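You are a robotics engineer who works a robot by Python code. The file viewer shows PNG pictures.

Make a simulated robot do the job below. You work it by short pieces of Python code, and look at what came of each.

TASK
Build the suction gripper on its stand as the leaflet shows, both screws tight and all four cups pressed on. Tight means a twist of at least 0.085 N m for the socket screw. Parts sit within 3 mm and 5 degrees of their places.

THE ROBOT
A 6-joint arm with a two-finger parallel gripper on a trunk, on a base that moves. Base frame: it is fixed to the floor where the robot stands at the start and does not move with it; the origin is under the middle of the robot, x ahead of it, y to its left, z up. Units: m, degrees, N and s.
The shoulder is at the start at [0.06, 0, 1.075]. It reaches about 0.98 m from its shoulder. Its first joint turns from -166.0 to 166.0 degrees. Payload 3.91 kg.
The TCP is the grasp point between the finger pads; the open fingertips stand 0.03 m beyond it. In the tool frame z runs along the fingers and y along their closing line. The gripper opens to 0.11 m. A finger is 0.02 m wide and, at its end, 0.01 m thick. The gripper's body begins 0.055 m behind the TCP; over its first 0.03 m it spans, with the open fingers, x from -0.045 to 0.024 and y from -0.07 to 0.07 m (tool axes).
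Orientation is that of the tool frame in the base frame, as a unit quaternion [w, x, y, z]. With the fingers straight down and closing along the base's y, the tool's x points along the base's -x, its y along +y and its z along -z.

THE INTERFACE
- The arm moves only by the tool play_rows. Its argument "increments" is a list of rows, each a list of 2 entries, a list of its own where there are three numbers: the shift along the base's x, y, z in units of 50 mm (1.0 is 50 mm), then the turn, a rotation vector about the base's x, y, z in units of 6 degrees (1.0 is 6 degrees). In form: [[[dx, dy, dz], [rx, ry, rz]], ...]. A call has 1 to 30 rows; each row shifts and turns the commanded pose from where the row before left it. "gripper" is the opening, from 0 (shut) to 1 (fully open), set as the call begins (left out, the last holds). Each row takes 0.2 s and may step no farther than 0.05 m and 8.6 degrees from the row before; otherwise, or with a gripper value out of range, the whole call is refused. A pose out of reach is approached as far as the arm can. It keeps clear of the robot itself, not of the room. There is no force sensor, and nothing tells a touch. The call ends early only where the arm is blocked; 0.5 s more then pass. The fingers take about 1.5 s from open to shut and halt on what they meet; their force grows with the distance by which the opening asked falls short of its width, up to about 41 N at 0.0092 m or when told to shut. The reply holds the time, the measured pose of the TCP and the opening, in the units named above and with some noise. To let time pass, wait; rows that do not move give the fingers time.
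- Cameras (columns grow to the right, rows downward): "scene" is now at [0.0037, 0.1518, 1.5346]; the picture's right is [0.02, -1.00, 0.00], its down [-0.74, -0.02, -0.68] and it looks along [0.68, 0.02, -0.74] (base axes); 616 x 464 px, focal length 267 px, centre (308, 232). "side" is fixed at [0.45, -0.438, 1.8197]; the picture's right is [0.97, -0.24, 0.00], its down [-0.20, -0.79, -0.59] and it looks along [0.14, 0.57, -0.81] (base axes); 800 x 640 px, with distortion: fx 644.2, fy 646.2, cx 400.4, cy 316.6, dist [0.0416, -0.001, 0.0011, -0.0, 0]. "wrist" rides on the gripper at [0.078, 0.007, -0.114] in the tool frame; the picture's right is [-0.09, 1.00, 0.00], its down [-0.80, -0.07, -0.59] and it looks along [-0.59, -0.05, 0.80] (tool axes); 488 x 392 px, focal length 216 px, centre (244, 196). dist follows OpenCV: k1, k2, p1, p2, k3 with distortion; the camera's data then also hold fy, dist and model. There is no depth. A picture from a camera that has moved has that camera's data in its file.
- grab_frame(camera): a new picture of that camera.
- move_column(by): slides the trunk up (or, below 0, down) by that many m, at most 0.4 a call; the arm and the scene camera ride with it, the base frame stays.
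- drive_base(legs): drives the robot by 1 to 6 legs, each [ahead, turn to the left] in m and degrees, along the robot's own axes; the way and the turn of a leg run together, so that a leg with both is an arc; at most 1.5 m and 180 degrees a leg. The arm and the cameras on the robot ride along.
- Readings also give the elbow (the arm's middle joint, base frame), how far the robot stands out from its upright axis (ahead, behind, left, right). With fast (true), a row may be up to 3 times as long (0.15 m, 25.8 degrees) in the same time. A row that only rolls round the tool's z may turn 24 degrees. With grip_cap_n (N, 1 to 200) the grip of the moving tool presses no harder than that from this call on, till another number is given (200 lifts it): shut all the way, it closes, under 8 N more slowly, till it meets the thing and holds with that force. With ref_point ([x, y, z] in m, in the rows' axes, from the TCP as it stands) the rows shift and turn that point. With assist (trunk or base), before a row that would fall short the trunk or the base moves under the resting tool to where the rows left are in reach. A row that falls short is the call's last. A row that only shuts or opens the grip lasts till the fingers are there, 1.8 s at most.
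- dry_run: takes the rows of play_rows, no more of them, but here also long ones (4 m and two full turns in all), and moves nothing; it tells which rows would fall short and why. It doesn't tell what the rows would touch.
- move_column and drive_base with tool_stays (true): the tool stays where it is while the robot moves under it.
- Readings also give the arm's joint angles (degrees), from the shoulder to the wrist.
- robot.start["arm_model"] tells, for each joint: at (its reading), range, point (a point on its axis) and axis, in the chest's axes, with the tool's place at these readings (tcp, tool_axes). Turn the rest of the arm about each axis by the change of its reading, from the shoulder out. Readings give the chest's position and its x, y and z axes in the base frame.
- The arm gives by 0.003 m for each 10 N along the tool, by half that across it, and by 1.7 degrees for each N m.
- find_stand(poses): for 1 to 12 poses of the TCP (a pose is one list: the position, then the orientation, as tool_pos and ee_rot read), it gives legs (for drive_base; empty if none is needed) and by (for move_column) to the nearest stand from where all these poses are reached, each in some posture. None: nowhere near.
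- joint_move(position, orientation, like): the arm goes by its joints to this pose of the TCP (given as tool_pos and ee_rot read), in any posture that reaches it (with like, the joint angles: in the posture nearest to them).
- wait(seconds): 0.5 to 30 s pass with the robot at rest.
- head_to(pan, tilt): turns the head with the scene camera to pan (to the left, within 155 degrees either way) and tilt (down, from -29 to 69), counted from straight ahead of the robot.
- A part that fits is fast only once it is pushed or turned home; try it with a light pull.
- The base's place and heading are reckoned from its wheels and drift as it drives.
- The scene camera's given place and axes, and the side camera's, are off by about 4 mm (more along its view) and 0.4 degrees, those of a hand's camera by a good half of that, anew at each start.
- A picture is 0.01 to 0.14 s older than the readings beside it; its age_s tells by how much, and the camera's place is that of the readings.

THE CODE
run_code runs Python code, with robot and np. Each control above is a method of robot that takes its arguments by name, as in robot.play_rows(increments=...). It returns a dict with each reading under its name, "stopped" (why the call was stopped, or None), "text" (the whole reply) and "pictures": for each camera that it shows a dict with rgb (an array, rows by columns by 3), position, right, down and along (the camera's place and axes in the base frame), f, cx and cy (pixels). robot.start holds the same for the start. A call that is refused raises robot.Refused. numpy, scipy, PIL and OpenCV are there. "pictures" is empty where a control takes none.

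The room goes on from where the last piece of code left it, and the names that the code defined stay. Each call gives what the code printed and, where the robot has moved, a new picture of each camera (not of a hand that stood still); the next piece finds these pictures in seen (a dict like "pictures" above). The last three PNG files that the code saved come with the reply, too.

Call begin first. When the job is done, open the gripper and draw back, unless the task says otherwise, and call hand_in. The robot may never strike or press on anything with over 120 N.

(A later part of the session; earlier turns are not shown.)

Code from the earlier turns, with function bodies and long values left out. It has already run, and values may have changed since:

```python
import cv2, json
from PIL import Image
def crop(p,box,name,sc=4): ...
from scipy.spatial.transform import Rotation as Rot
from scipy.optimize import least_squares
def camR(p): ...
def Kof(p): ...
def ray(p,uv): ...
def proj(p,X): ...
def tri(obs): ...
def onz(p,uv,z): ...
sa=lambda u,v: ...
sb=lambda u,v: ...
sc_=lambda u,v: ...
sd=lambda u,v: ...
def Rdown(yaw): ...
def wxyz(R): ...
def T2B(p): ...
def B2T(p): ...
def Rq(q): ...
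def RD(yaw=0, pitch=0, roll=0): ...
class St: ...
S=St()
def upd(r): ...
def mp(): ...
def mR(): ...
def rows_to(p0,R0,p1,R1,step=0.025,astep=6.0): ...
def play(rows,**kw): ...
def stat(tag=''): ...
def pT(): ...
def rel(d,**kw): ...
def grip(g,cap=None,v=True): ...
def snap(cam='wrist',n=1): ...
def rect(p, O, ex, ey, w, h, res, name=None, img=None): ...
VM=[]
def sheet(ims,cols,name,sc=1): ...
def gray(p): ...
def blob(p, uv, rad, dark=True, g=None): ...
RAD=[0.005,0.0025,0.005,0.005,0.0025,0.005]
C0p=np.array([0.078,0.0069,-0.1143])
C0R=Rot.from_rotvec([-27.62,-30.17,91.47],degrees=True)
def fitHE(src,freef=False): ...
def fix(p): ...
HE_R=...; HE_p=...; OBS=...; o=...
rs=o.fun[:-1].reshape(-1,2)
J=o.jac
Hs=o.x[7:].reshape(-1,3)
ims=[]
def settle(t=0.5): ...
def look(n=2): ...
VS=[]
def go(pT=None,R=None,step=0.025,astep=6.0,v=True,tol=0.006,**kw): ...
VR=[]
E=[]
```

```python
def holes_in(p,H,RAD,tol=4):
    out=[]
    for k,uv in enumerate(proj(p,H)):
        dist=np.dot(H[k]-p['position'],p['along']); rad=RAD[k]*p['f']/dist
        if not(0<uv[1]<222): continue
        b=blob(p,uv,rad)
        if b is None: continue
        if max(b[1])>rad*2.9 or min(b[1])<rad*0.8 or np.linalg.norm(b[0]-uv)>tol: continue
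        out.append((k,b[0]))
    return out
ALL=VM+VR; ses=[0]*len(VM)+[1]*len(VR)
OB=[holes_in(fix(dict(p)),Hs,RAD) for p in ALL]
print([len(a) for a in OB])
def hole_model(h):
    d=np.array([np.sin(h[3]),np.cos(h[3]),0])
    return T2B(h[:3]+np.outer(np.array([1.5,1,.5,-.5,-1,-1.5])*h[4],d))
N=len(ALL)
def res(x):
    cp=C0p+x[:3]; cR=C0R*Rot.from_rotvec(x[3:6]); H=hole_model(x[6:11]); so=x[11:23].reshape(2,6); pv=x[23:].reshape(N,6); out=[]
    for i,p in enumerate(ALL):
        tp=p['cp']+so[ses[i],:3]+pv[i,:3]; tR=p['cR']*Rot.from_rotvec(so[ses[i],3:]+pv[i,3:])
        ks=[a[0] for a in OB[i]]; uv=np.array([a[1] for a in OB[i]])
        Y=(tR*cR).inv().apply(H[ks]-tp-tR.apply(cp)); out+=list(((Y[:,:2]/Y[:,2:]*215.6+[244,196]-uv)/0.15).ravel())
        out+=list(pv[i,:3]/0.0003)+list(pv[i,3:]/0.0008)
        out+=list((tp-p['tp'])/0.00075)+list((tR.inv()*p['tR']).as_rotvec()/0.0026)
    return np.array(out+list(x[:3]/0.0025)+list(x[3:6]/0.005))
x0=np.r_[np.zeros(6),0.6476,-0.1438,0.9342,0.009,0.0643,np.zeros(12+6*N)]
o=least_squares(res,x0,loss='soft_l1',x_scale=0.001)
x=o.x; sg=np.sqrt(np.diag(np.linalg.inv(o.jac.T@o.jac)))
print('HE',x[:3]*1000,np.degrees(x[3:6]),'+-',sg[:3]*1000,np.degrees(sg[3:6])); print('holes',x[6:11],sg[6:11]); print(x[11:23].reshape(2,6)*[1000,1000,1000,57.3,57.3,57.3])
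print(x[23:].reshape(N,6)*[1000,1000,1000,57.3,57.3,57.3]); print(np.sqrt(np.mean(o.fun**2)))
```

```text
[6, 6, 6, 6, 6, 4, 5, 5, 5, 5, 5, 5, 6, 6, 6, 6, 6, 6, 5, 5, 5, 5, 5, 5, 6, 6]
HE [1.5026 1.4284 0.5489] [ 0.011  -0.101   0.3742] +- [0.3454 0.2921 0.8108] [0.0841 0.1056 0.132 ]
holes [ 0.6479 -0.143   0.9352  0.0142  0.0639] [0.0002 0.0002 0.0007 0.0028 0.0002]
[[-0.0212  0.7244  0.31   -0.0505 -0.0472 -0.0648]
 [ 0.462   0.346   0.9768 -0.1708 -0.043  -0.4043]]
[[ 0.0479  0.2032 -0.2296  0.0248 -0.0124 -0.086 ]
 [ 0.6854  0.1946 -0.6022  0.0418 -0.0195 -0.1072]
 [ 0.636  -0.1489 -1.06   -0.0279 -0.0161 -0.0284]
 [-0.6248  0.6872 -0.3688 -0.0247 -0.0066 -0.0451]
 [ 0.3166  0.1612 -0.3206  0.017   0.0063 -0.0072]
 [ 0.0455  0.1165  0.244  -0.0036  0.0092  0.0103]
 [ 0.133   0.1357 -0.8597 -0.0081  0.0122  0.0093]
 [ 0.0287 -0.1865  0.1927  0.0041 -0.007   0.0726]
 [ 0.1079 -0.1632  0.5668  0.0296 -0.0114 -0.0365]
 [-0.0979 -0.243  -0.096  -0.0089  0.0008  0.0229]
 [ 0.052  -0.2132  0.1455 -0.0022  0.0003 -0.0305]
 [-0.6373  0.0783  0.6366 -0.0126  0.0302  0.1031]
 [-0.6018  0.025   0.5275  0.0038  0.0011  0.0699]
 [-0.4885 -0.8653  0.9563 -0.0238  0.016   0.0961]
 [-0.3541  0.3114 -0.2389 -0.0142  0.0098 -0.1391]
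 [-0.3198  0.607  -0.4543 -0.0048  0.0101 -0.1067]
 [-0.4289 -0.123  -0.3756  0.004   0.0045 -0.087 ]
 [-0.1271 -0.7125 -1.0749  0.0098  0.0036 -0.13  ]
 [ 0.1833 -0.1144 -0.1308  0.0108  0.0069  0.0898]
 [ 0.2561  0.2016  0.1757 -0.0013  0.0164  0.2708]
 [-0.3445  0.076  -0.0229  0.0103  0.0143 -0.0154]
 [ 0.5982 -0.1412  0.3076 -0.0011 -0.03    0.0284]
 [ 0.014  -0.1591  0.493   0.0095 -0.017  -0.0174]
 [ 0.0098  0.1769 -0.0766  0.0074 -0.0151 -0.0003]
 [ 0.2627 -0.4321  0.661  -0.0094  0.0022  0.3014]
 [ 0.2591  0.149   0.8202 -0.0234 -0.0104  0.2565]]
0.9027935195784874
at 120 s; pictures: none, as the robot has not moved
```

```python
HE_p=C0p+x[:3]; HE_R=C0R*Rot.from_rotvec(x[3:6]); so=x[11:23].reshape(2,6); HM=x[6:11].copy(); Hs=hole_model(HM)
S.p=S.p+so[1,:3]; S.R=S.R*Rot.from_rotvec(so[1,3:])
for p in VS[:8]:
    p['cp']=p['cp']+so[0,:3]; p['cR']=p['cR']*Rot.from_rotvec(so[0,3:]); fix(p)
for p in VS[8:]:
    p['cp']=p['tp']; p['cR']=p['tR']; fix(p)
print(B2T(Hs))
def zoom(p,XT,half=30,sc=8,marks=None):
    uv=proj(p,T2B(XT))[0]; x0,y0=int(uv[0])-half,int(uv[1])-half
    im=np.array(Image.fromarray(p['rgb']).crop((x0,y0,x0+2*half,y0+2*half)).resize((2*half*sc,2*half*sc),Image.BICUBIC))
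    if marks is not None:
        for u,v in proj(p,T2B(marks)):
            cv2.circle(im,(int(round((u-x0)*sc)),int(round((v-y0)*sc))),1,(255,0,0),-1)
    return im
def circ(c,r,n=24): 
    a=np.linspace(0,2*np.pi,n,endpoint=False); return np.array(c)+np.c_[r*np.cos(a),r*np.sin(a),0*a]
# side-on resampling: plane through the axis, facing the camera
def sideview(p,cT,w=0.04,z0=0.93,h=0.085,res=0.0002,grid=True):
    c=T2B([cT[0],cT[1],z0]); d=c-p['position']; d[2]=0; d/=np.linalg.norm(d); ex=np.array([d[1],-d[0],0])
    im=rect(p,c-ex*w/2,ex,np.array([0,0,-1.]),w,h,res).copy()
    if grid:
        for z in np.arange(np.ceil((z0-h)*100)/100,z0,0.01):
            y=int((z0-z)/res); cv2.line(im,(0,y),(12,y),(255,0,0),1); cv2.putText(im,'%d'%round(z*1000),(14,y+4),0,0.4,(255,0,0),1)
        for y in range(0,im.shape[0],12): im[y:y+3,im.shape[1]//2]=(255,0,0)
    return im
ims=[sideview(VS[i],c) for i,c in [(3,(0.668,0.157)),(3,(0.668,0.218)),(10,(0.668,0.157)),(10,(0.668,0.218)),(11,(0.668,0.157)),(11,(0.668,0.218)),(4,(0.668,0.218)),(7,(0.668,0.157))]]
ims+=[sideview(VS[i],c) for i,c in [(11,(0.587,0.157)),(11,(0.587,0.218)),(11,(0.587,0.097)),(10,(0.587,0.278))]]
sheet(ims,8,'a.png')
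ims=[rect(p,T2B([0.70,0.32,0.87]),T2B([0,-1,0]),T2B([-1,0,0]),0.26,0.06,0.0002) for p in VS[:4]]
sheet(ims,1,'b.png')
```

```text
[[ 0.6493 -0.0472  0.9352]
 [ 0.6488 -0.0791  0.9352]
 [ 0.6484 -0.111   0.9352]
 [ 0.6475 -0.1749  0.9352]
 [ 0.647  -0.2068  0.9352]
 [ 0.6465 -0.2388  0.9352]]
at 120 s; pictures: a.png, b.png
```

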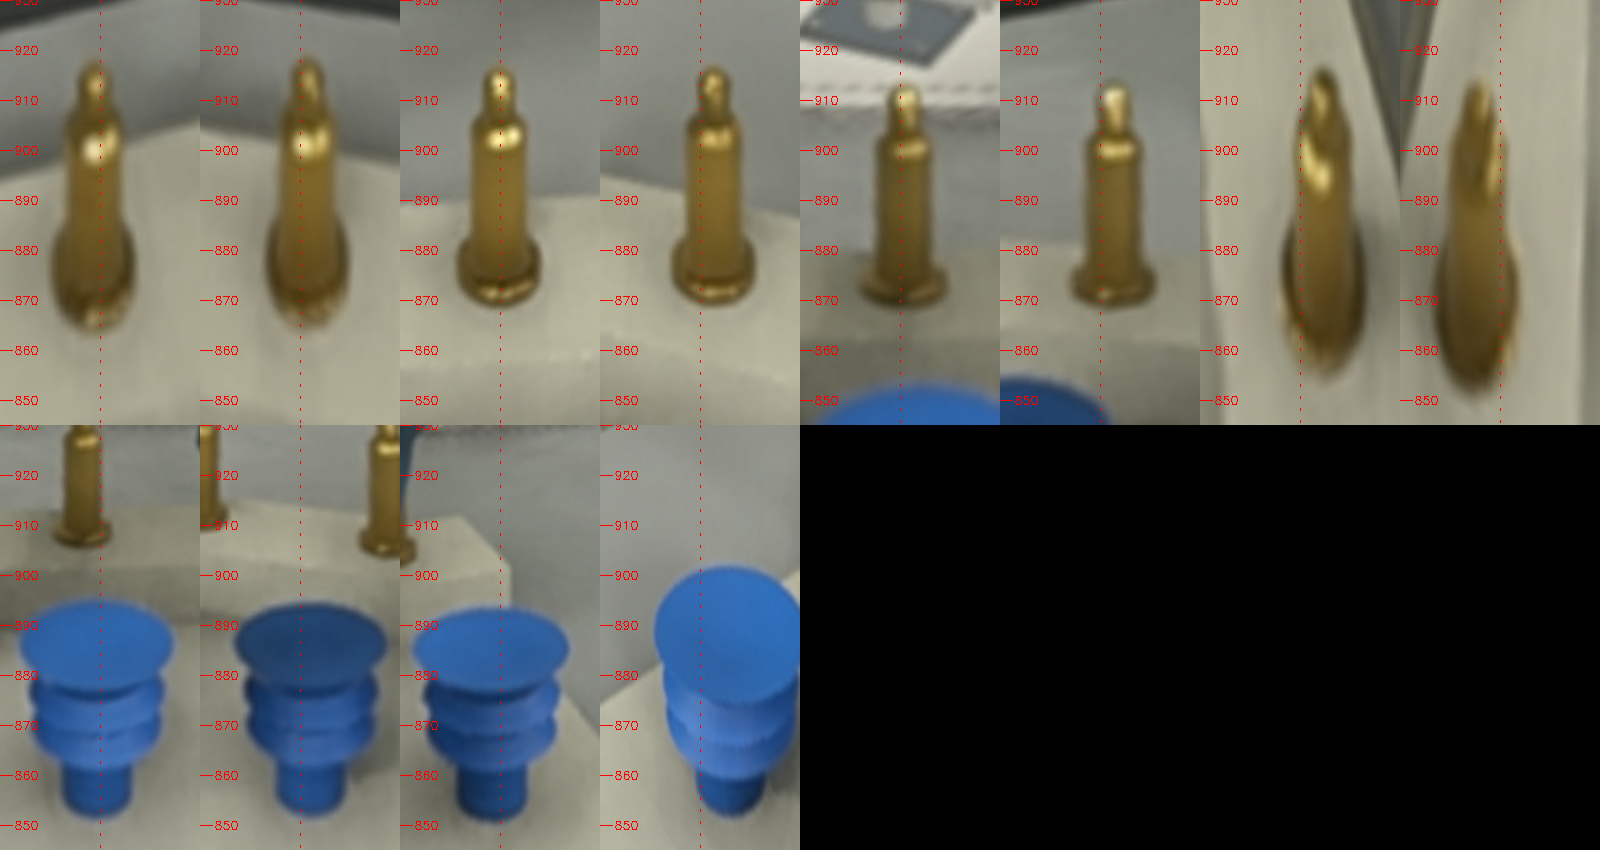

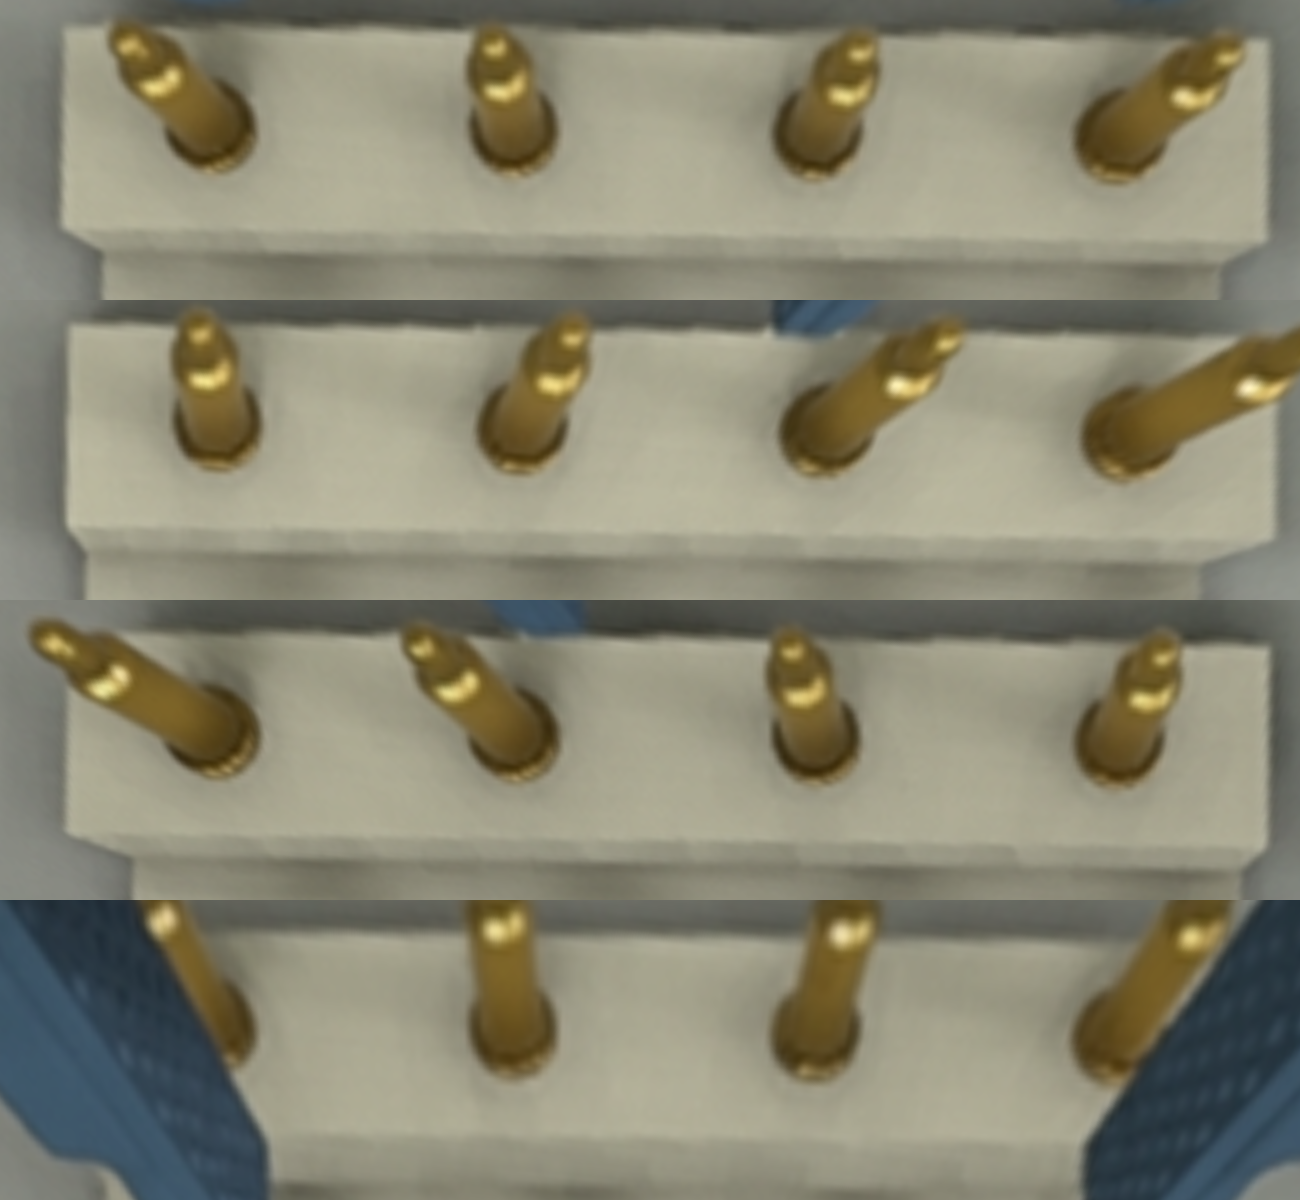

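```python
def chroma(p,kind):
    im=(p['img'] if 'img' in p else p['rgb'].astype(np.float32)); R_,G_,B_=im[...,0],im[...,1],im[...,2]; s_=R_+G_+B_+15
    if kind=='brass': return np.clip(((R_-B_)/s_-0.07)/0.22,0,1)
    if kind=='blue': return np.clip(((B_-R_)/s_+0.03)/0.36,0,1)
    if kind=='red': return np.clip(((R_-G_)/s_-0.02)/0.5,0,1)
ANG=np.linspace(0,2*np.pi,40,endpoint=False); UC=np.c_[np.cos(ANG),np.sin(ANG),0*ANG]
def sil(p,O,Rm,prof,box,ss=8,blur=0.7):
    x0,y0,x1,y1=box; M=np.zeros(((y1-y0)*ss,(x1-x0)*ss),np.uint8)
    Rc=camR(p); rings=[]
    for r_,z_ in prof:
        X=O+(UC*r_+[0,0,z_])@Rm.T; Y=(X-p['position'])@Rc
        uv=Y[:,:2]/Y[:,2:]*p['f']+[p['cx'],p['cy']] if 'dist' not in p else proj(p,X)
        rings.append((uv-[x0,y0])*ss-0.5)
    for a,b in zip(rings[:-1],rings[1:]):
        h=cv2.convexHull(np.round(np.r_[a,b]*16).astype(np.int32)); cv2.fillConvexPoly(M,h,255,cv2.LINE_8,4)
    M=cv2.resize(M.astype(np.float32)/255,(x1-x0,y1-y0),interpolation=cv2.INTER_AREA)
    return cv2.GaussianBlur(M,(0,0),blur)
def bbox(p,O,Rm,prof,pad=5):
    X=np.concatenate([O+(UC*r_+[0,0,z_])@Rm.T for r_,z_ in prof]); uv=proj(p,X)
    a=np.floor(uv.min(0)-pad).astype(int); b=np.ceil(uv.max(0)+pad).astype(int)
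    return (a[0],a[1],b[0],b[1])
def gn(f,x0,st,it=8):
    x=np.array(x0,float); st=np.array(st,float)*np.ones(len(x))
    for k in range(it):
        r0=f(x); J=np.array([(f(x+np.eye(len(x))[i]*st[i])-f(x-np.eye(len(x))[i]*st[i]))/2 for i in range(len(x))]).T
        d=-np.linalg.solve(J.T@J+1e-6*np.eye(len(x)),J.T@r0); d=np.clip(d,-6,6); x=x+d*st
        if np.abs(d).max()<0.03: break
    return x,np.sqrt(np.mean(f(x)**2))
def stemprof(q): # rc, hc, rb, hb, rt, ht
    return [(q[0],0),(q[0],q[1]),(q[2],q[1]),(q[2],q[3]-0.001),(q[2]-0.001,q[3]),(q[4],q[3]),(q[4],q[5]-0.002),(q[4]-0.0012,q[5])]
I3=np.eye(3)
def okbox(p,b):
    if b[0]<0 or b[1]<0 or b[2]>488 or b[3]>222: return False
    im=p['rgb'][b[1]:b[3],b[0]:b[2]].astype(int)
    return True
ST0=np.array([[0.6745,0.2775],[0.6735,0.2175],[0.6727,0.1570],[0.672,0.097]]); q0=[0.008,0.003,0.0055,0.031,0.0032,0.042]
items=[]
for p in VS[:8]:
    c=chroma(p,'brass')
    for k in range(4):
        b=bbox(p,T2B([*ST0[k],0.87]),I3,stemprof(q0))
        if okbox(p,b) and chroma(p,'blue')[b[1]:b[3],b[0]:b[2]].max()<0.3: items.append((p,k,b,c[b[1]:b[3],b[0]:b[2]]))
print(len(items))
def f(x):
    return np.concatenate([(sil(p,T2B([x[2*k],x[2*k+1],x[8]]),I3,stemprof(x[9:]),b,ss=6)-m).ravel() for p,k,b,m in items])
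x,e=gn(f,np.r_[ST0.ravel(),0.87,q0],0.0003,6); print(x,e)
STEM=x[:8].reshape(4,2); ZH=x[8]; QS=x[9:]
```

```text
19
[0.6731 0.2762 0.673  0.2174 0.6721 0.1577 0.671  0.0981 0.8721 0.0081 0.0001 0.0048 0.0294 0.0026 0.0398] 0.14866118
at 120 s; pictures: none, as the robot has not moved
```

```python
def cupprof(q): # rtop,h, rb, rn
    return [(q[3],0),(q[3],0.010),(q[2],0.014),(q[2]*0.75,0.0175),(q[2],0.021),(q[2]*0.75,0.025),(q[0],q[1])]
CU0=np.array([[0.590,0.2775],[0.589,0.2175],[0.588,0.1570],[0.587,0.097]]); qc=[0.015,0.030,0.013,0.007]
items2=[]
for p in VS[:8]:
    c=chroma(p,'blue')
    for k in range(4):
        b=bbox(p,T2B([*CU0[k],0.855]),I3,cupprof(qc))
        if okbox(p,b) and not (b[3]>148 and (b[0]<175 or b[2]>315)): items2.append((p,k,b,c[b[1]:b[3],b[0]:b[2]]))
print(len(items2))
def f2(x):
    return np.concatenate([(sil(p,T2B([x[2*k],x[2*k+1],x[8]]),I3,cupprof([x[9],0.030,x[10],0.007]),b,ss=6)-m).ravel() for p,k,b,m in items2])
x,e=gn(f2,np.r_[CU0.ravel(),0.855,0.015,0.013],0.0003,7); print(x,e)
CUP=x[:8].reshape(4,2); ZC=x[8]; QC=[x[9],0.030,x[10],0.007]
ims=[sideview(VS[i],c) for i,c in [(3,STEM[2]),(3,STEM[1]),(10,STEM[2]),(10,STEM[1]),(11,STEM[2]),(11,STEM[1]),(4,STEM[1]),(7,STEM[2])]]
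ims+=[sideview(VS[i],c) for i,c in [(11,CUP[2]),(11,CUP[1]),(11,CUP[3]),(10,CUP[0])]]
sheet(ims,8,'a.png')
```

```text
19
[0.5937 0.2779 0.5933 0.2181 0.5925 0.1583 0.5913 0.0987 0.8557 0.0155 0.0133] 0.10402742
at 120 s; pictures: a.png
```

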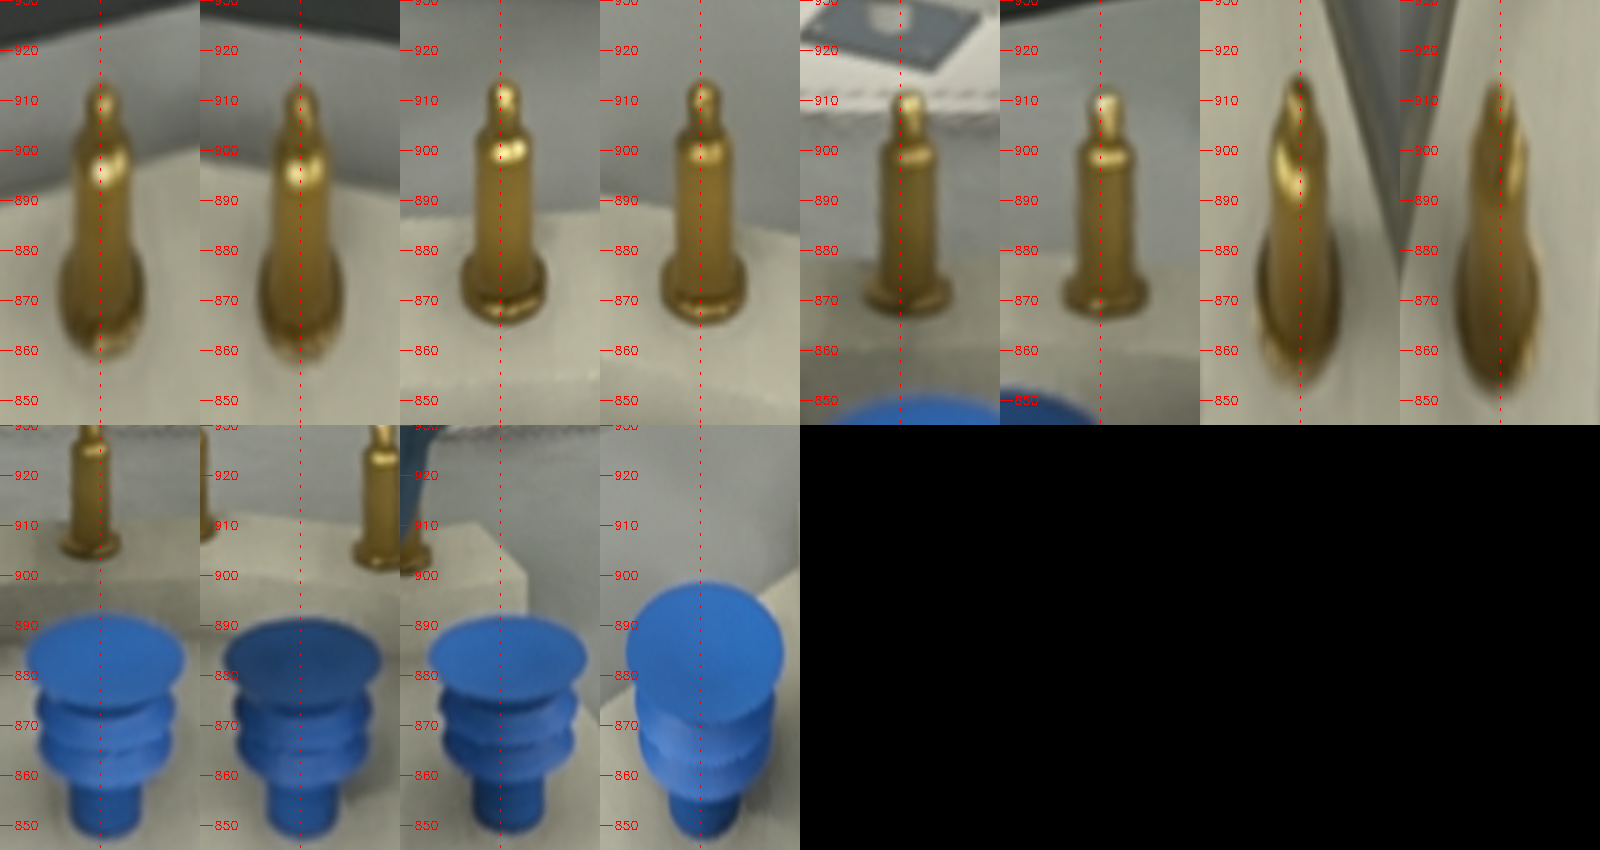

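```python
go([0.66,-0.05,1.03],RD(),v=False)
go([*STEM[3],0.98],RD())
grip(0.0); settle(1.0); pc=look(3); print(pc['gap'])
grip(0.011); settle(1.0); pc11=look(3); print(pc11['gap'])
grip(0.035); settle(1.0); pc35=look(3); print(pc35['gap'])
def toolview(p,xt=0.0,w=0.08,z0=-0.03,h=0.09,res=0.0002,grid=True):
    # picture resampled on the tool's plane x=xt; right = -tool y, down = tool z
    Rm=p['cR'].as_matrix(); O=p['cp']+Rm@[xt,w/2,z0]
    im=rect(p,O,-Rm[:,1],Rm[:,2],w,h,res).copy()
    if grid:
        for z in np.arange(np.ceil(z0*100)/100,z0+h,0.01):
            y=int(round((z-z0)/res)); cv2.line(im,(0,y),(12,y),(255,0,0),1); cv2.putText(im,'%d'%round(z*1000),(14,y+4),0,0.4,(255,0,0),1)
        for y in range(0,im.shape[0],12): im[y:y+3,im.shape[1]//2]=(255,0,0)
    return im
sheet([toolview(p,0.01) for p in (pc,pc11,pc35)],3,'a.png')
```

```text
T [0.6696 0.0973 0.9807] err mm [-1.4 -0.8  0.7] deg [0.13 0.09 0.01] gap 0.1099 j [-24.0, 33.8, 0.0, 94.7, 0.1, 51.6, 23.3] chest z 1.0759
grip T [0.6702 0.0974 0.9805] err mm [-0.8 -0.7  0.5] deg [0.13 0.09 0.01] gap 0.0002 j [-23.9, 33.8, 0.0, 94.5, 0.2, 51.6, 23.2] chest z 1.0758
0.0002
grip T [0.6708 0.0972 0.9804] err mm [-0.3 -0.9  0.4] deg [0.13 0.09 0.01] gap 0.0111 j [-23.9, 33.8, 0.0, 94.5, 0.2, 51.8, 23.2] chest z 1.0758
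0.0111
grip T [0.6705 0.0971 0.9799] err mm [-0.5 -1.  -0.1] deg [0.13 0.09 0.01] gap 0.035 j [-24.0, 33.8, 0.0, 94.5, 0.2, 51.7, 23.2] chest z 1.0758
0.035
at 131 s; pictures: scene, wrist, side, a.png
```

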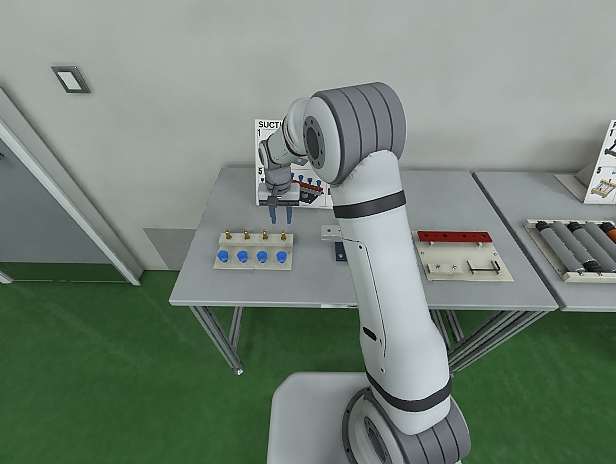

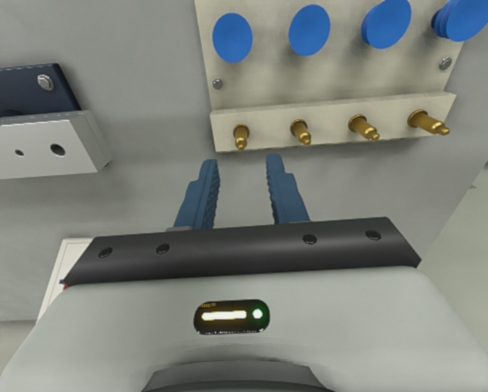

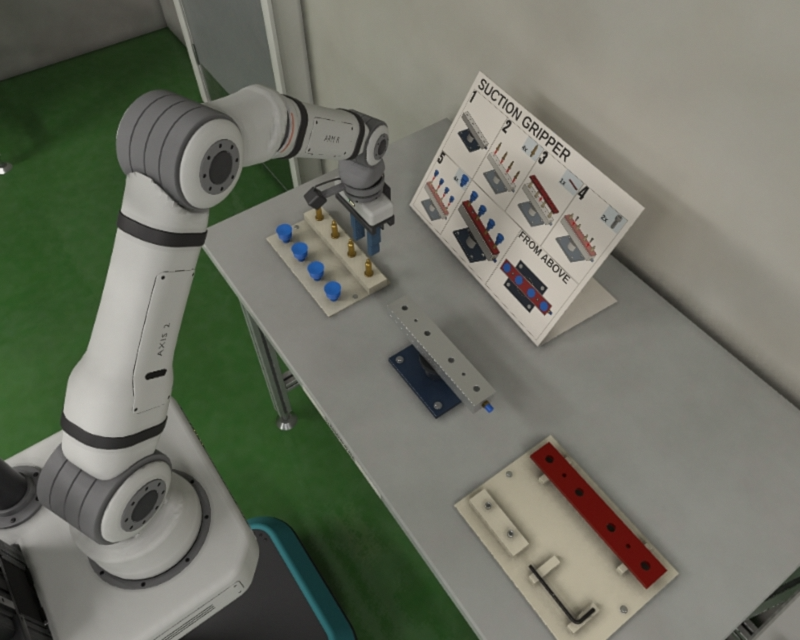

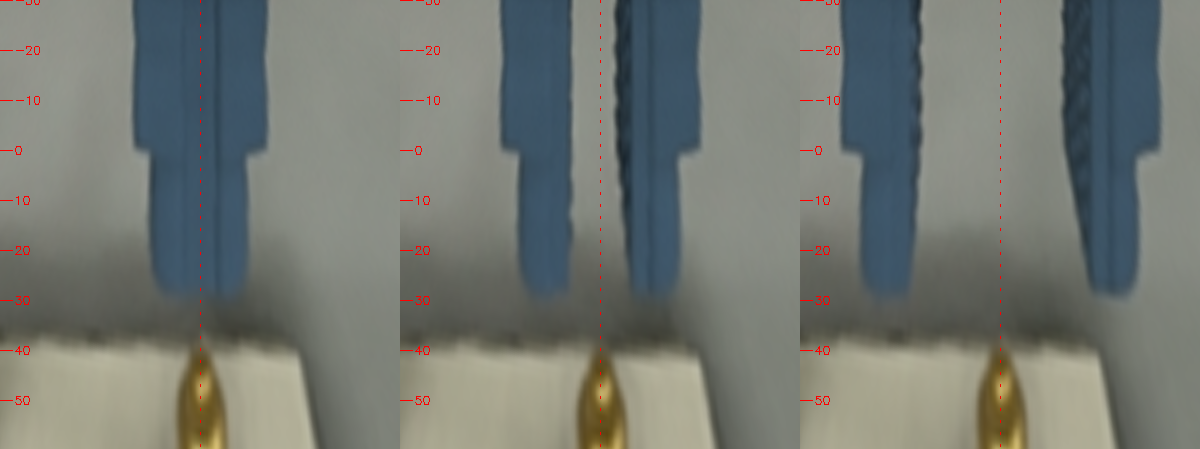

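```python
go([*STEM[3],0.945],v=False); 
go([*STEM[3],0.912],step=0.01)
p0=look()
grip(0.0,cap=30); settle()
p1=look()
go([*STEM[3],0.94],step=0.005); p2=look()
go([*STEM[3],0.99],step=0.02); p3=look(3)
sheet([toolview(p,0.0,z0=-0.02,h=0.1) for p in (p0,p1,p2,p3)],4,'a.png')
```

```text
T [0.6702 0.0973 0.9122] err mm [-0.9 -0.8  0.2] deg [0.13 0.09 0.01] gap 0.035 j [-23.9, 39.7, 0.0, 96.5, 0.2, 43.9, 23.1] chest z 1.0759
grip T [0.6708 0.0975 0.9121] err mm [-0.2 -0.6  0.1] deg [0.02 0.11 0.04] gap 0.0109 j [-23.9, 39.8, 0.0, 96.4, 0.1, 44.0, 23.2] chest z 1.0758
 T [0.6715 0.0969 0.94  ] err mm [ 0.5 -1.2  0. ] deg [0.13 0.09 0.01] gap 0.0108 j [-23.9, 37.2, 0.0, 95.8, 0.1, 47.1, 23.2] chest z 1.0759
 T [0.6715 0.0977 0.9895] err mm [ 0.5 -0.4 -0.5] deg [0.16 0.2  0.04] gap 0.0108 j [-23.9, 33.2, 0.0, 93.9, 0.1, 53.0, 23.2] chest z 1.0758
at 140 s; pictures: scene, wrist, side, a.png
```

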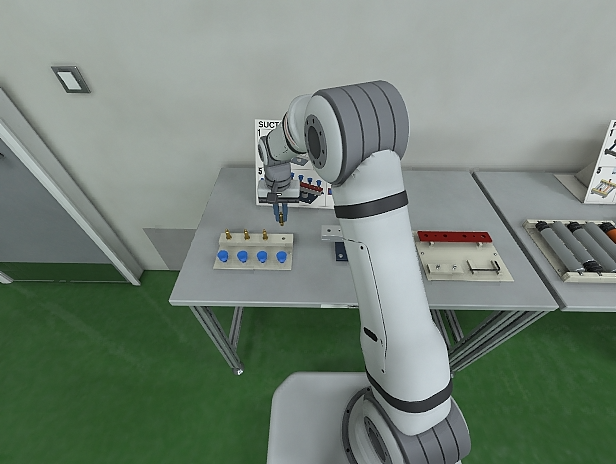

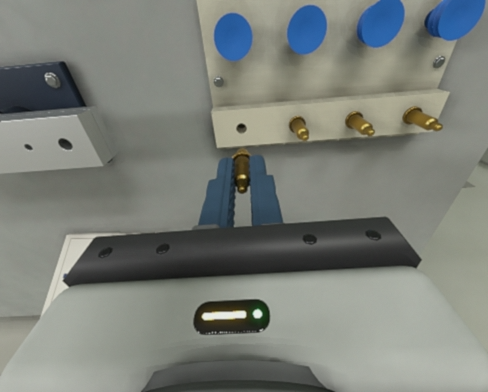

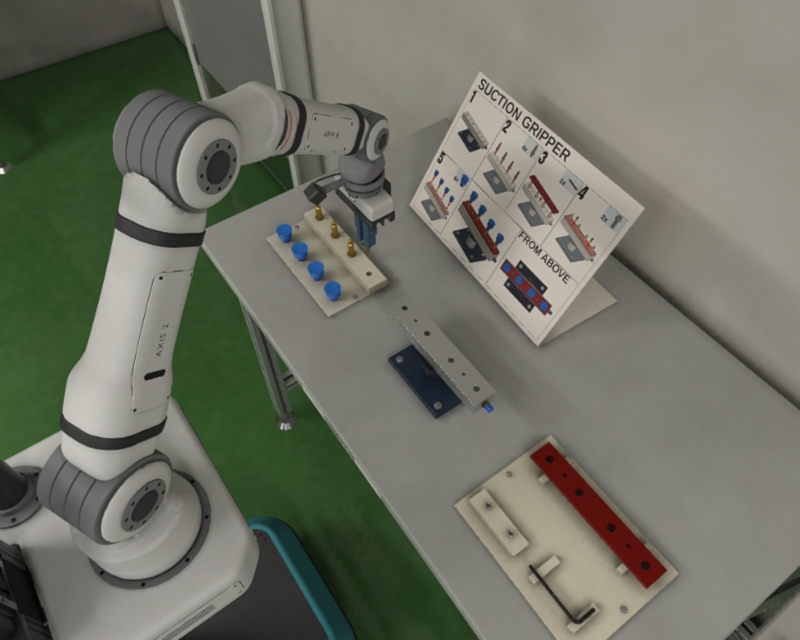

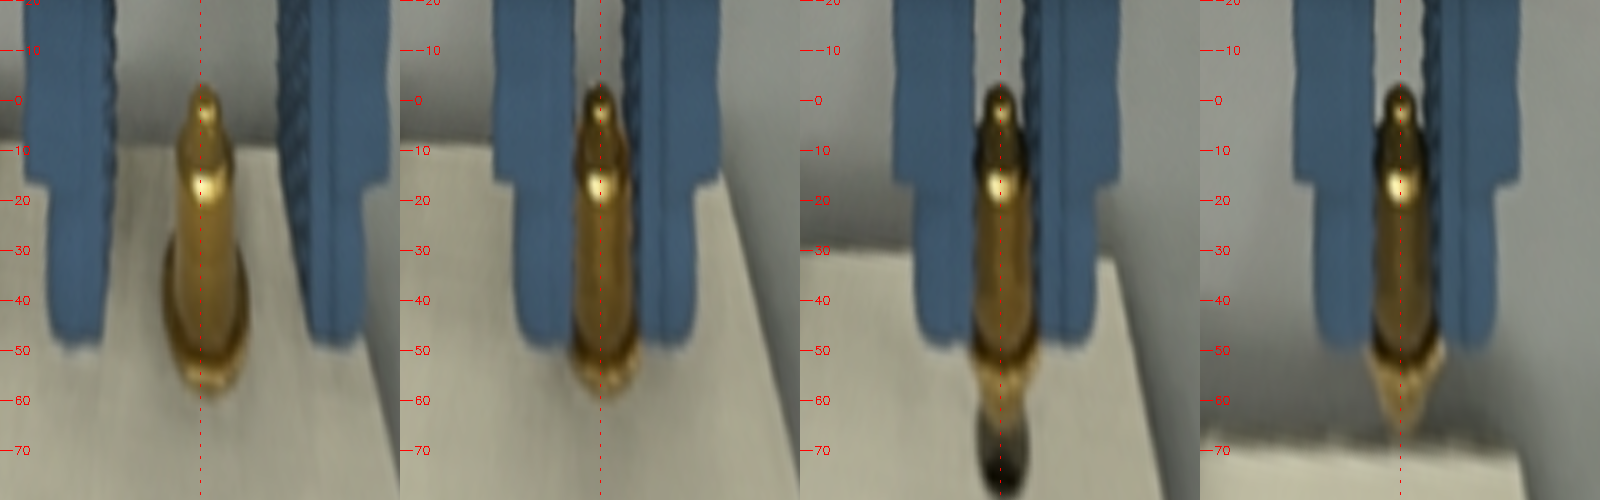

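```python
def occl(p,uv,m=4):
    x,y=int(uv[0]),int(uv[1]); 
    if x<m or y<m or x>487-m or y>222: return True
    w=p['rgb'][y-m:y+m+1,x-m:x+m+1].astype(int)
    return (np.abs(w[...,2]-w[...,0])>28).any()
def locate(p,H=None,rad=None,ks=None,v=True,zfix=False):
    # true camera place minus the assumed one (table frame), from the holes
    H=Hs if H is None else H; rad=RAD if rad is None else rad
    ob=[(k,uv) for k,uv in holes_in(p,H,rad,tol=5) if (ks is None or k in ks) and not occl(p,uv,int(rad[k]*1500+2))]
    def rs(d):
        return np.r_[np.concatenate([proj(p,H[k]-T2B(d/1000))[0]-uv for k,uv in ob]),d*[0.02,0.02,5 if zfix else 0.25]]
    o=least_squares(rs,np.zeros(3))
    if v: print('loc mm',np.round(o.x,2),'holes',[k for k,_ in ob],'rms px',round(float(np.sqrt(np.mean(o.fun[:-3]**2))),2))
    return o.x/1000
HT=B2T(Hs)
go([0.66,0.09,1.03],v=False)
go([*HT[5,:2],1.03],v=False)
go([*HT[5,:2],1.0],step=0.01); pa=look(); d=locate(pa)
rel([0.0005,0,0]); locate(look())
rel([0,0.0005,0]); locate(look())
rel([-0.0005,0,0]); locate(look())
rel([0,-0.0005,0]); pa=look(3); locate(pa)
sheet([toolview(p,0.0,z0=-0.02,h=0.11) for p in (p3,pa)],2,'a.png',1.5)
```

```text
T [ 0.6464 -0.2384  1.0019] err mm [-0.2  0.4  1.9] deg [0.16 0.2  0.04] gap 0.0108 j [12.0, 25.3, 0.0, 105.7, 0.0, 49.2, -12.7] chest z 1.0745
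loc mm [-0.69  0.71  1.64] holes [0, 1, 2, 3, 4] rms px 0.06
 T [ 0.6487 -0.2378  1.0007] err mm [1.7 0.9 0.7] deg [0.02 0.11 0.04] gap 0.0108 j [12.0, 25.5, 0.0, 105.5, 0.0, 49.3, -12.6] chest z 1.0744
loc mm [-0.09  0.69  1.43] holes [0, 1, 2, 3, 4] rms px 0.07
 T [ 0.6477 -0.2372  1.0008] err mm [0.7 1.1 0.8] deg [0.02 0.11 0.04] gap 0.0108 j [11.9, 25.4, 0.0, 105.5, 0.0, 49.3, -12.5] chest z 1.0744
loc mm [0.11 1.26 2.  ] holes [0, 1, 2, 3, 4] rms px 0.1
 T [ 0.6467 -0.2356  1.0009] err mm [0.2 2.7 0.9] deg [0.02 0.11 0.04] gap 0.0108 j [11.9, 25.3, 0.0, 105.6, 0.0, 49.2, -12.5] chest z 1.0744
loc mm [-0.26  1.24  1.63] holes [0, 1, 2, 3, 4] rms px 0.08
 T [ 0.6472 -0.2374  1.0007] err mm [0.6 1.4 0.7] deg [0.16 0.2  0.04] gap 0.0108 j [12.0, 25.4, 0.0, 105.6, 0.0, 49.2, -12.7] chest z 1.0744
loc mm [-0.11  0.7   1.36] holes [0, 1, 2, 3, 4] rms px 0.07
at 149 s; pictures: scene, wrist, side, a.png
```

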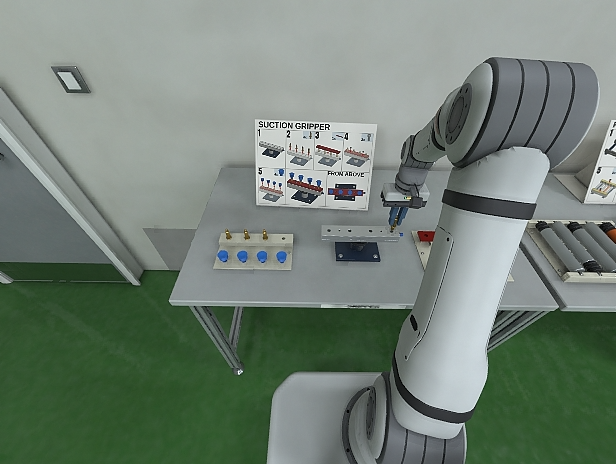

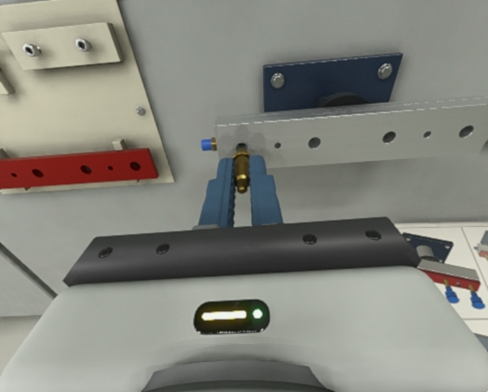

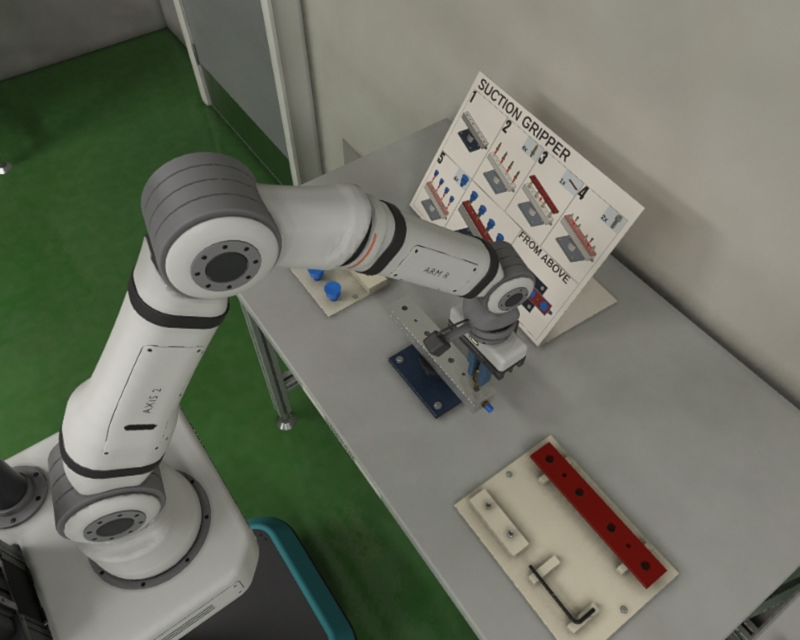

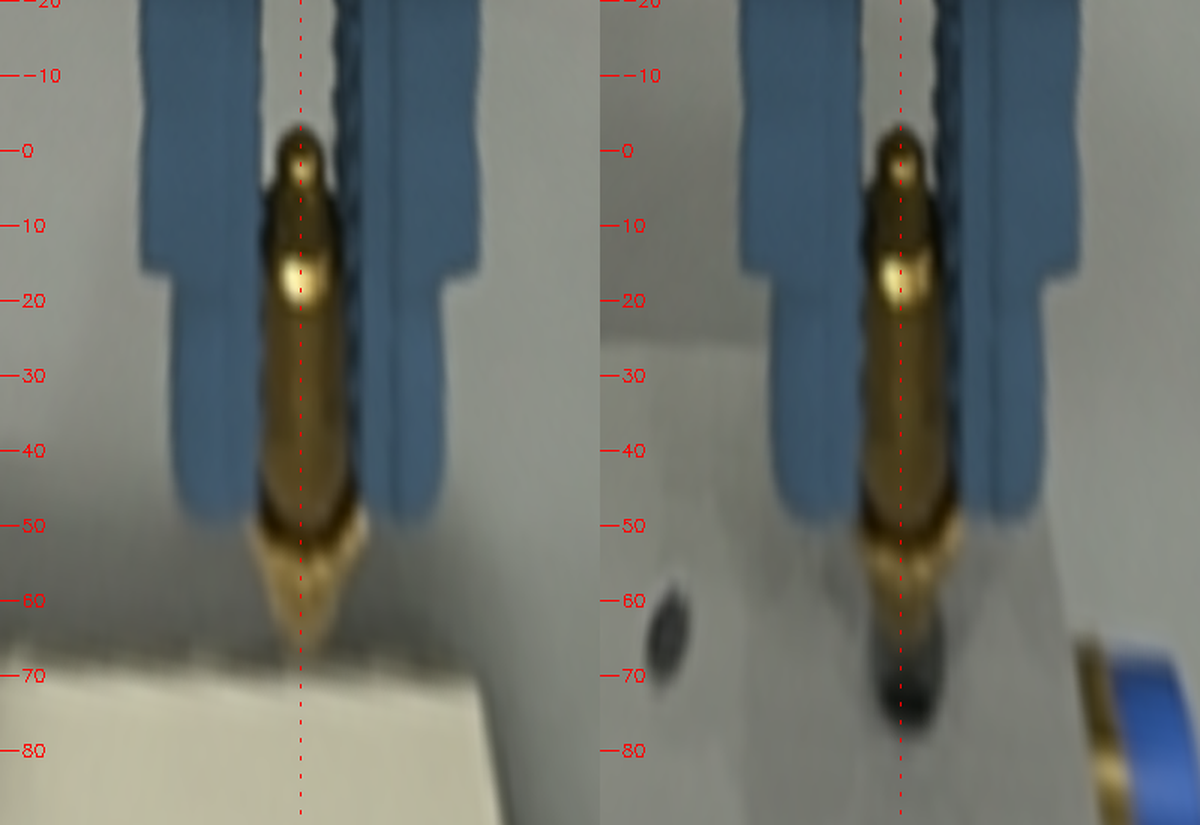

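```python
rel([0.0001,-0.0003,-0.004],step=0.002); pa=look(); d=locate(pa)
ims=[toolview(pa,0.0,z0=-0.02,h=0.11)]
for z in (0.990,0.985):
    go([*pT()[:2],z],step=0.001); pa=look(); d=locate(pa); ims.append(toolview(pa,0.0,z0=-0.02,h=0.11))
sheet(ims,4,'a.png',1.3)
```

```text
T [ 0.6465 -0.2393  0.9975] err mm [-0.1 -0.2  1.5] deg [0.02 0.11 0.01] gap 0.0108 j [12.1, 25.6, 0.0, 105.8, 0.0, 48.7, -12.7] chest z 1.0744
loc mm [-0.59  0.73  1.98] holes [1, 2, 3, 4] rms px 0.09
 T [ 0.6469 -0.239   0.9907] err mm [0.2 0.1 0.7] deg [0.16 0.2  0.04] gap 0.0108 j [12.0, 26.2, 0.0, 106.1, 0.0, 47.8, -12.7] chest z 1.0744
loc mm [-0.53  0.63  1.06] holes [1, 2, 3, 4] rms px 0.09
 T [ 0.6481 -0.2391  0.9847] err mm [ 1.5 -0.  -0.3] deg [0.16 0.2  0.04] gap 0.0108 j [12.0, 26.7, 0.0, 106.2, 0.0, 47.3, -12.7] chest z 1.0744
loc mm [0.01 0.66 1.31] holes [1, 2, 3, 4] rms px 0.06
at 155 s; pictures: scene, wrist, side
```

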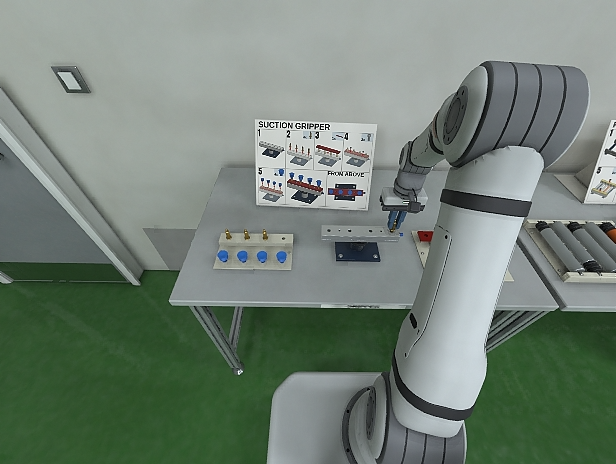

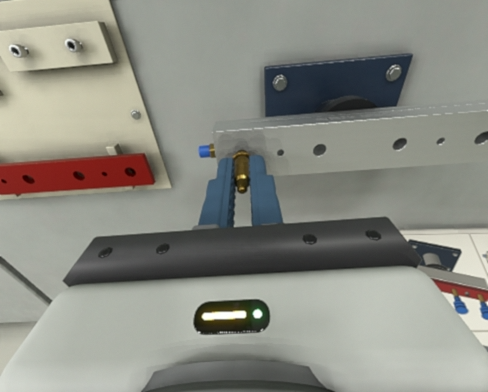

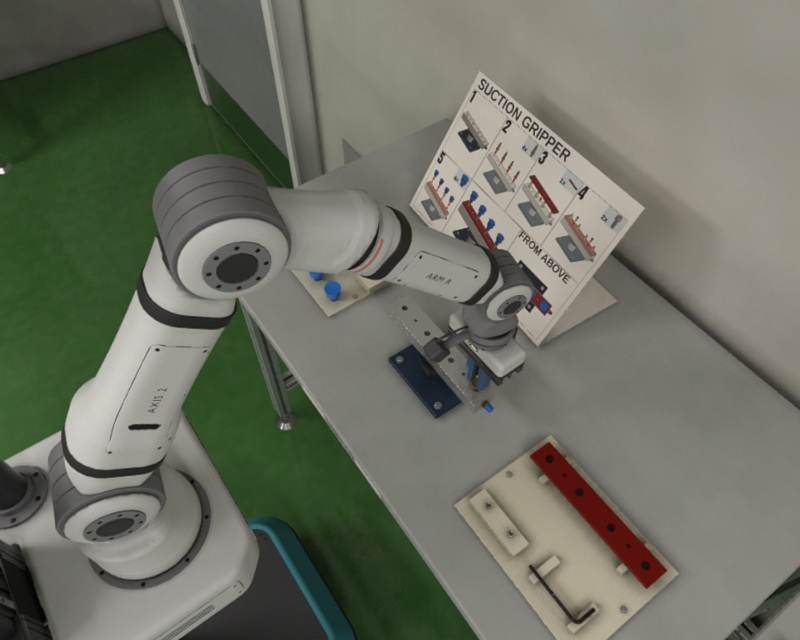

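```python
CNT=[0]
def show(ims,cols=None,sc=1):
    CNT[0]+=1; sheet(ims,cols or len(ims),'v%03d.png'%CNT[0],sc)
ims=ims[-1:]
for z in (0.980,0.976,0.973):
    go([*pT()[:2],z],step=0.001); pa=look(); d=locate(pa); ims.append(toolview(pa,0.0,z0=-0.02,h=0.11))
show(ims)
```

```text
T [ 0.6475 -0.2383  0.9813] err mm [0.8 0.8 1.3] deg [0.02 0.11 0.04] gap 0.0108 j [12.0, 27.1, 0.0, 106.4, 0.0, 46.7, -12.7] chest z 1.0744
loc mm [0.06 0.62 2.12] holes [1, 2, 3, 4] rms px 0.1
 T [ 0.6475 -0.2381  0.9764] err mm [0.8 1.  0.4] deg [0.16 0.2  0.04] gap 0.0108 j [12.0, 27.4, 0.0, 106.5, 0.0, 46.2, -12.7] chest z 1.0744
loc mm [0.26 0.73 1.93] holes [2, 3, 4] rms px 0.12
 T [ 0.6477 -0.2399  0.975 ] err mm [ 1.  -0.8  2. ] deg [0.02 0.11 0.04] gap 0.0108 j [12.0, 27.6, 0.0, 106.6, 0.0, 45.9, -12.7] chest z 1.0745
loc mm [0.39 0.84 2.87] holes [2, 3, 4] rms px 0.13
at 160 s; pictures: scene, wrist, side, v001.png
```

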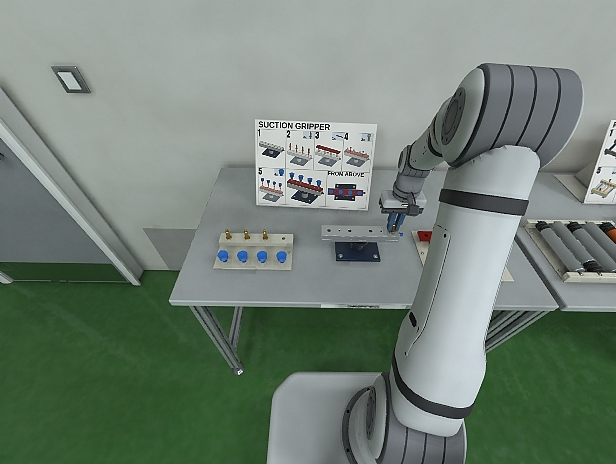

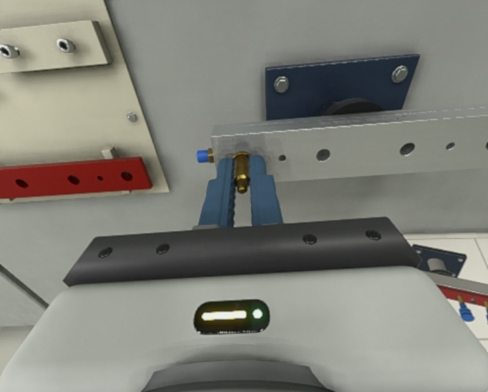

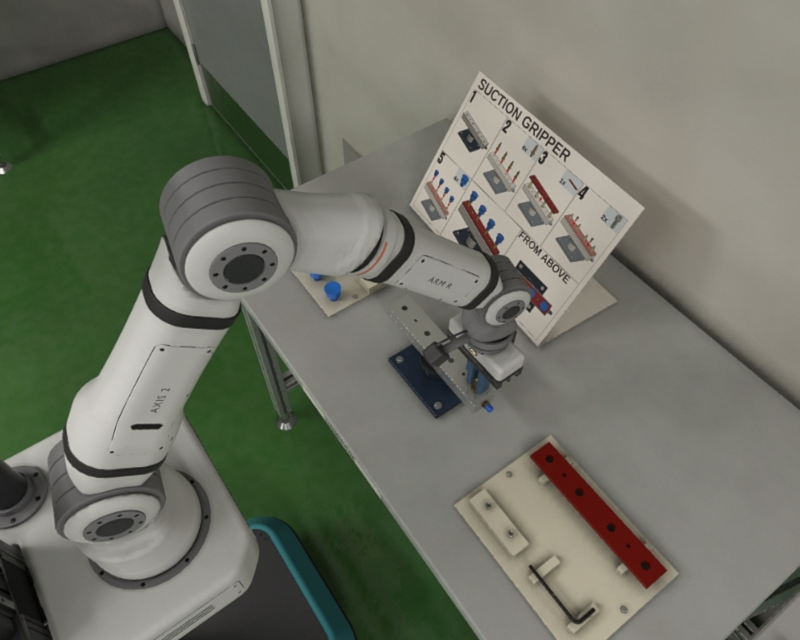

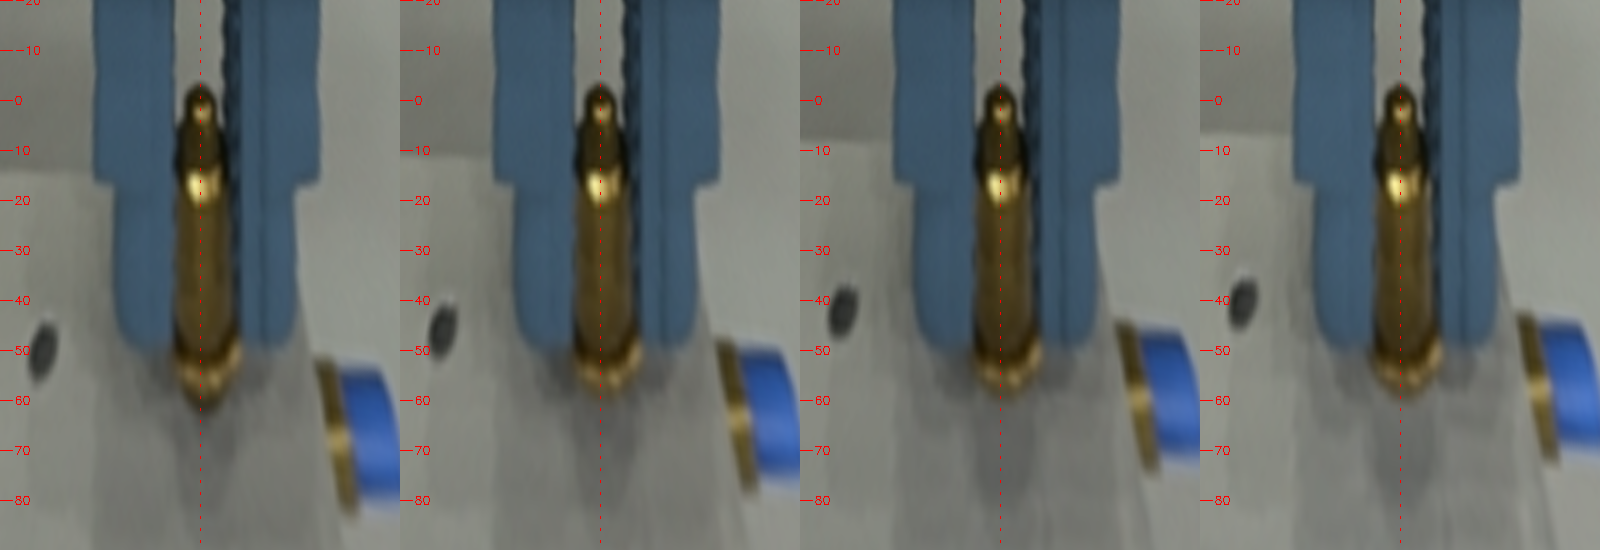

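```python
ims=[]
for z in (0.970,0.9745):
    go([*pT()[:2],z],step=0.001,tol=0.009); pa=look(); d=locate(pa); ims.append(toolview(pa,0.0,z0=-0.02,h=0.11))
grip(0.035); pa=look(); d=locate(pa); ims.append(toolview(pa,0.0,z0=-0.02,h=0.11))
go([*pT()[:2],1.03],step=0.015); pa=look(); d=locate(pa)
show(ims)
```

```text
T [ 0.6476 -0.24    0.975 ] err mm [ 0.9 -0.9  5. ] deg [ 0.11 -0.02  0.04] gap 0.0108 j [12.1, 27.6, 0.0, 106.6, 0.1, 45.8, -12.8] chest z 1.075
loc mm [3.33 1.49 0.01] holes [4] rms px 0.0
 T [ 0.6477 -0.24    0.975 ] err mm [ 1.  -0.9  0.5] deg [-0.09  0.13  0.15] gap 0.0108 j [12.0, 27.6, 0.0, 106.6, 0.0, 45.9, -12.7] chest z 1.074
loc mm [0.23 0.63 1.68] holes [2, 3, 4] rms px 0.1
grip T [ 0.6479 -0.24    0.9749] err mm [ 1.2 -0.9  0.4] deg [-0.09  0.13  0.15] gap 0.0345 j [12.0, 27.6, 0.0, 106.6, 0.0, 46.0, -12.7] chest z 1.0741
loc mm [0.28 0.67 1.66] holes [1, 2, 3] rms px 0.09
 T [ 0.6471 -0.2382  1.0316] err mm [0.4 0.8 1.6] deg [-0.09  0.13  0.15] gap 0.0345 j [12.0, 23.0, 0.0, 103.9, 0.0, 53.3, -12.7] chest z 1.0741
loc mm [-0.26  0.78  1.38] holes [0, 1, 2, 3, 4] rms px 0.07
at 166 s; pictures: scene, wrist, side, v002.png
```

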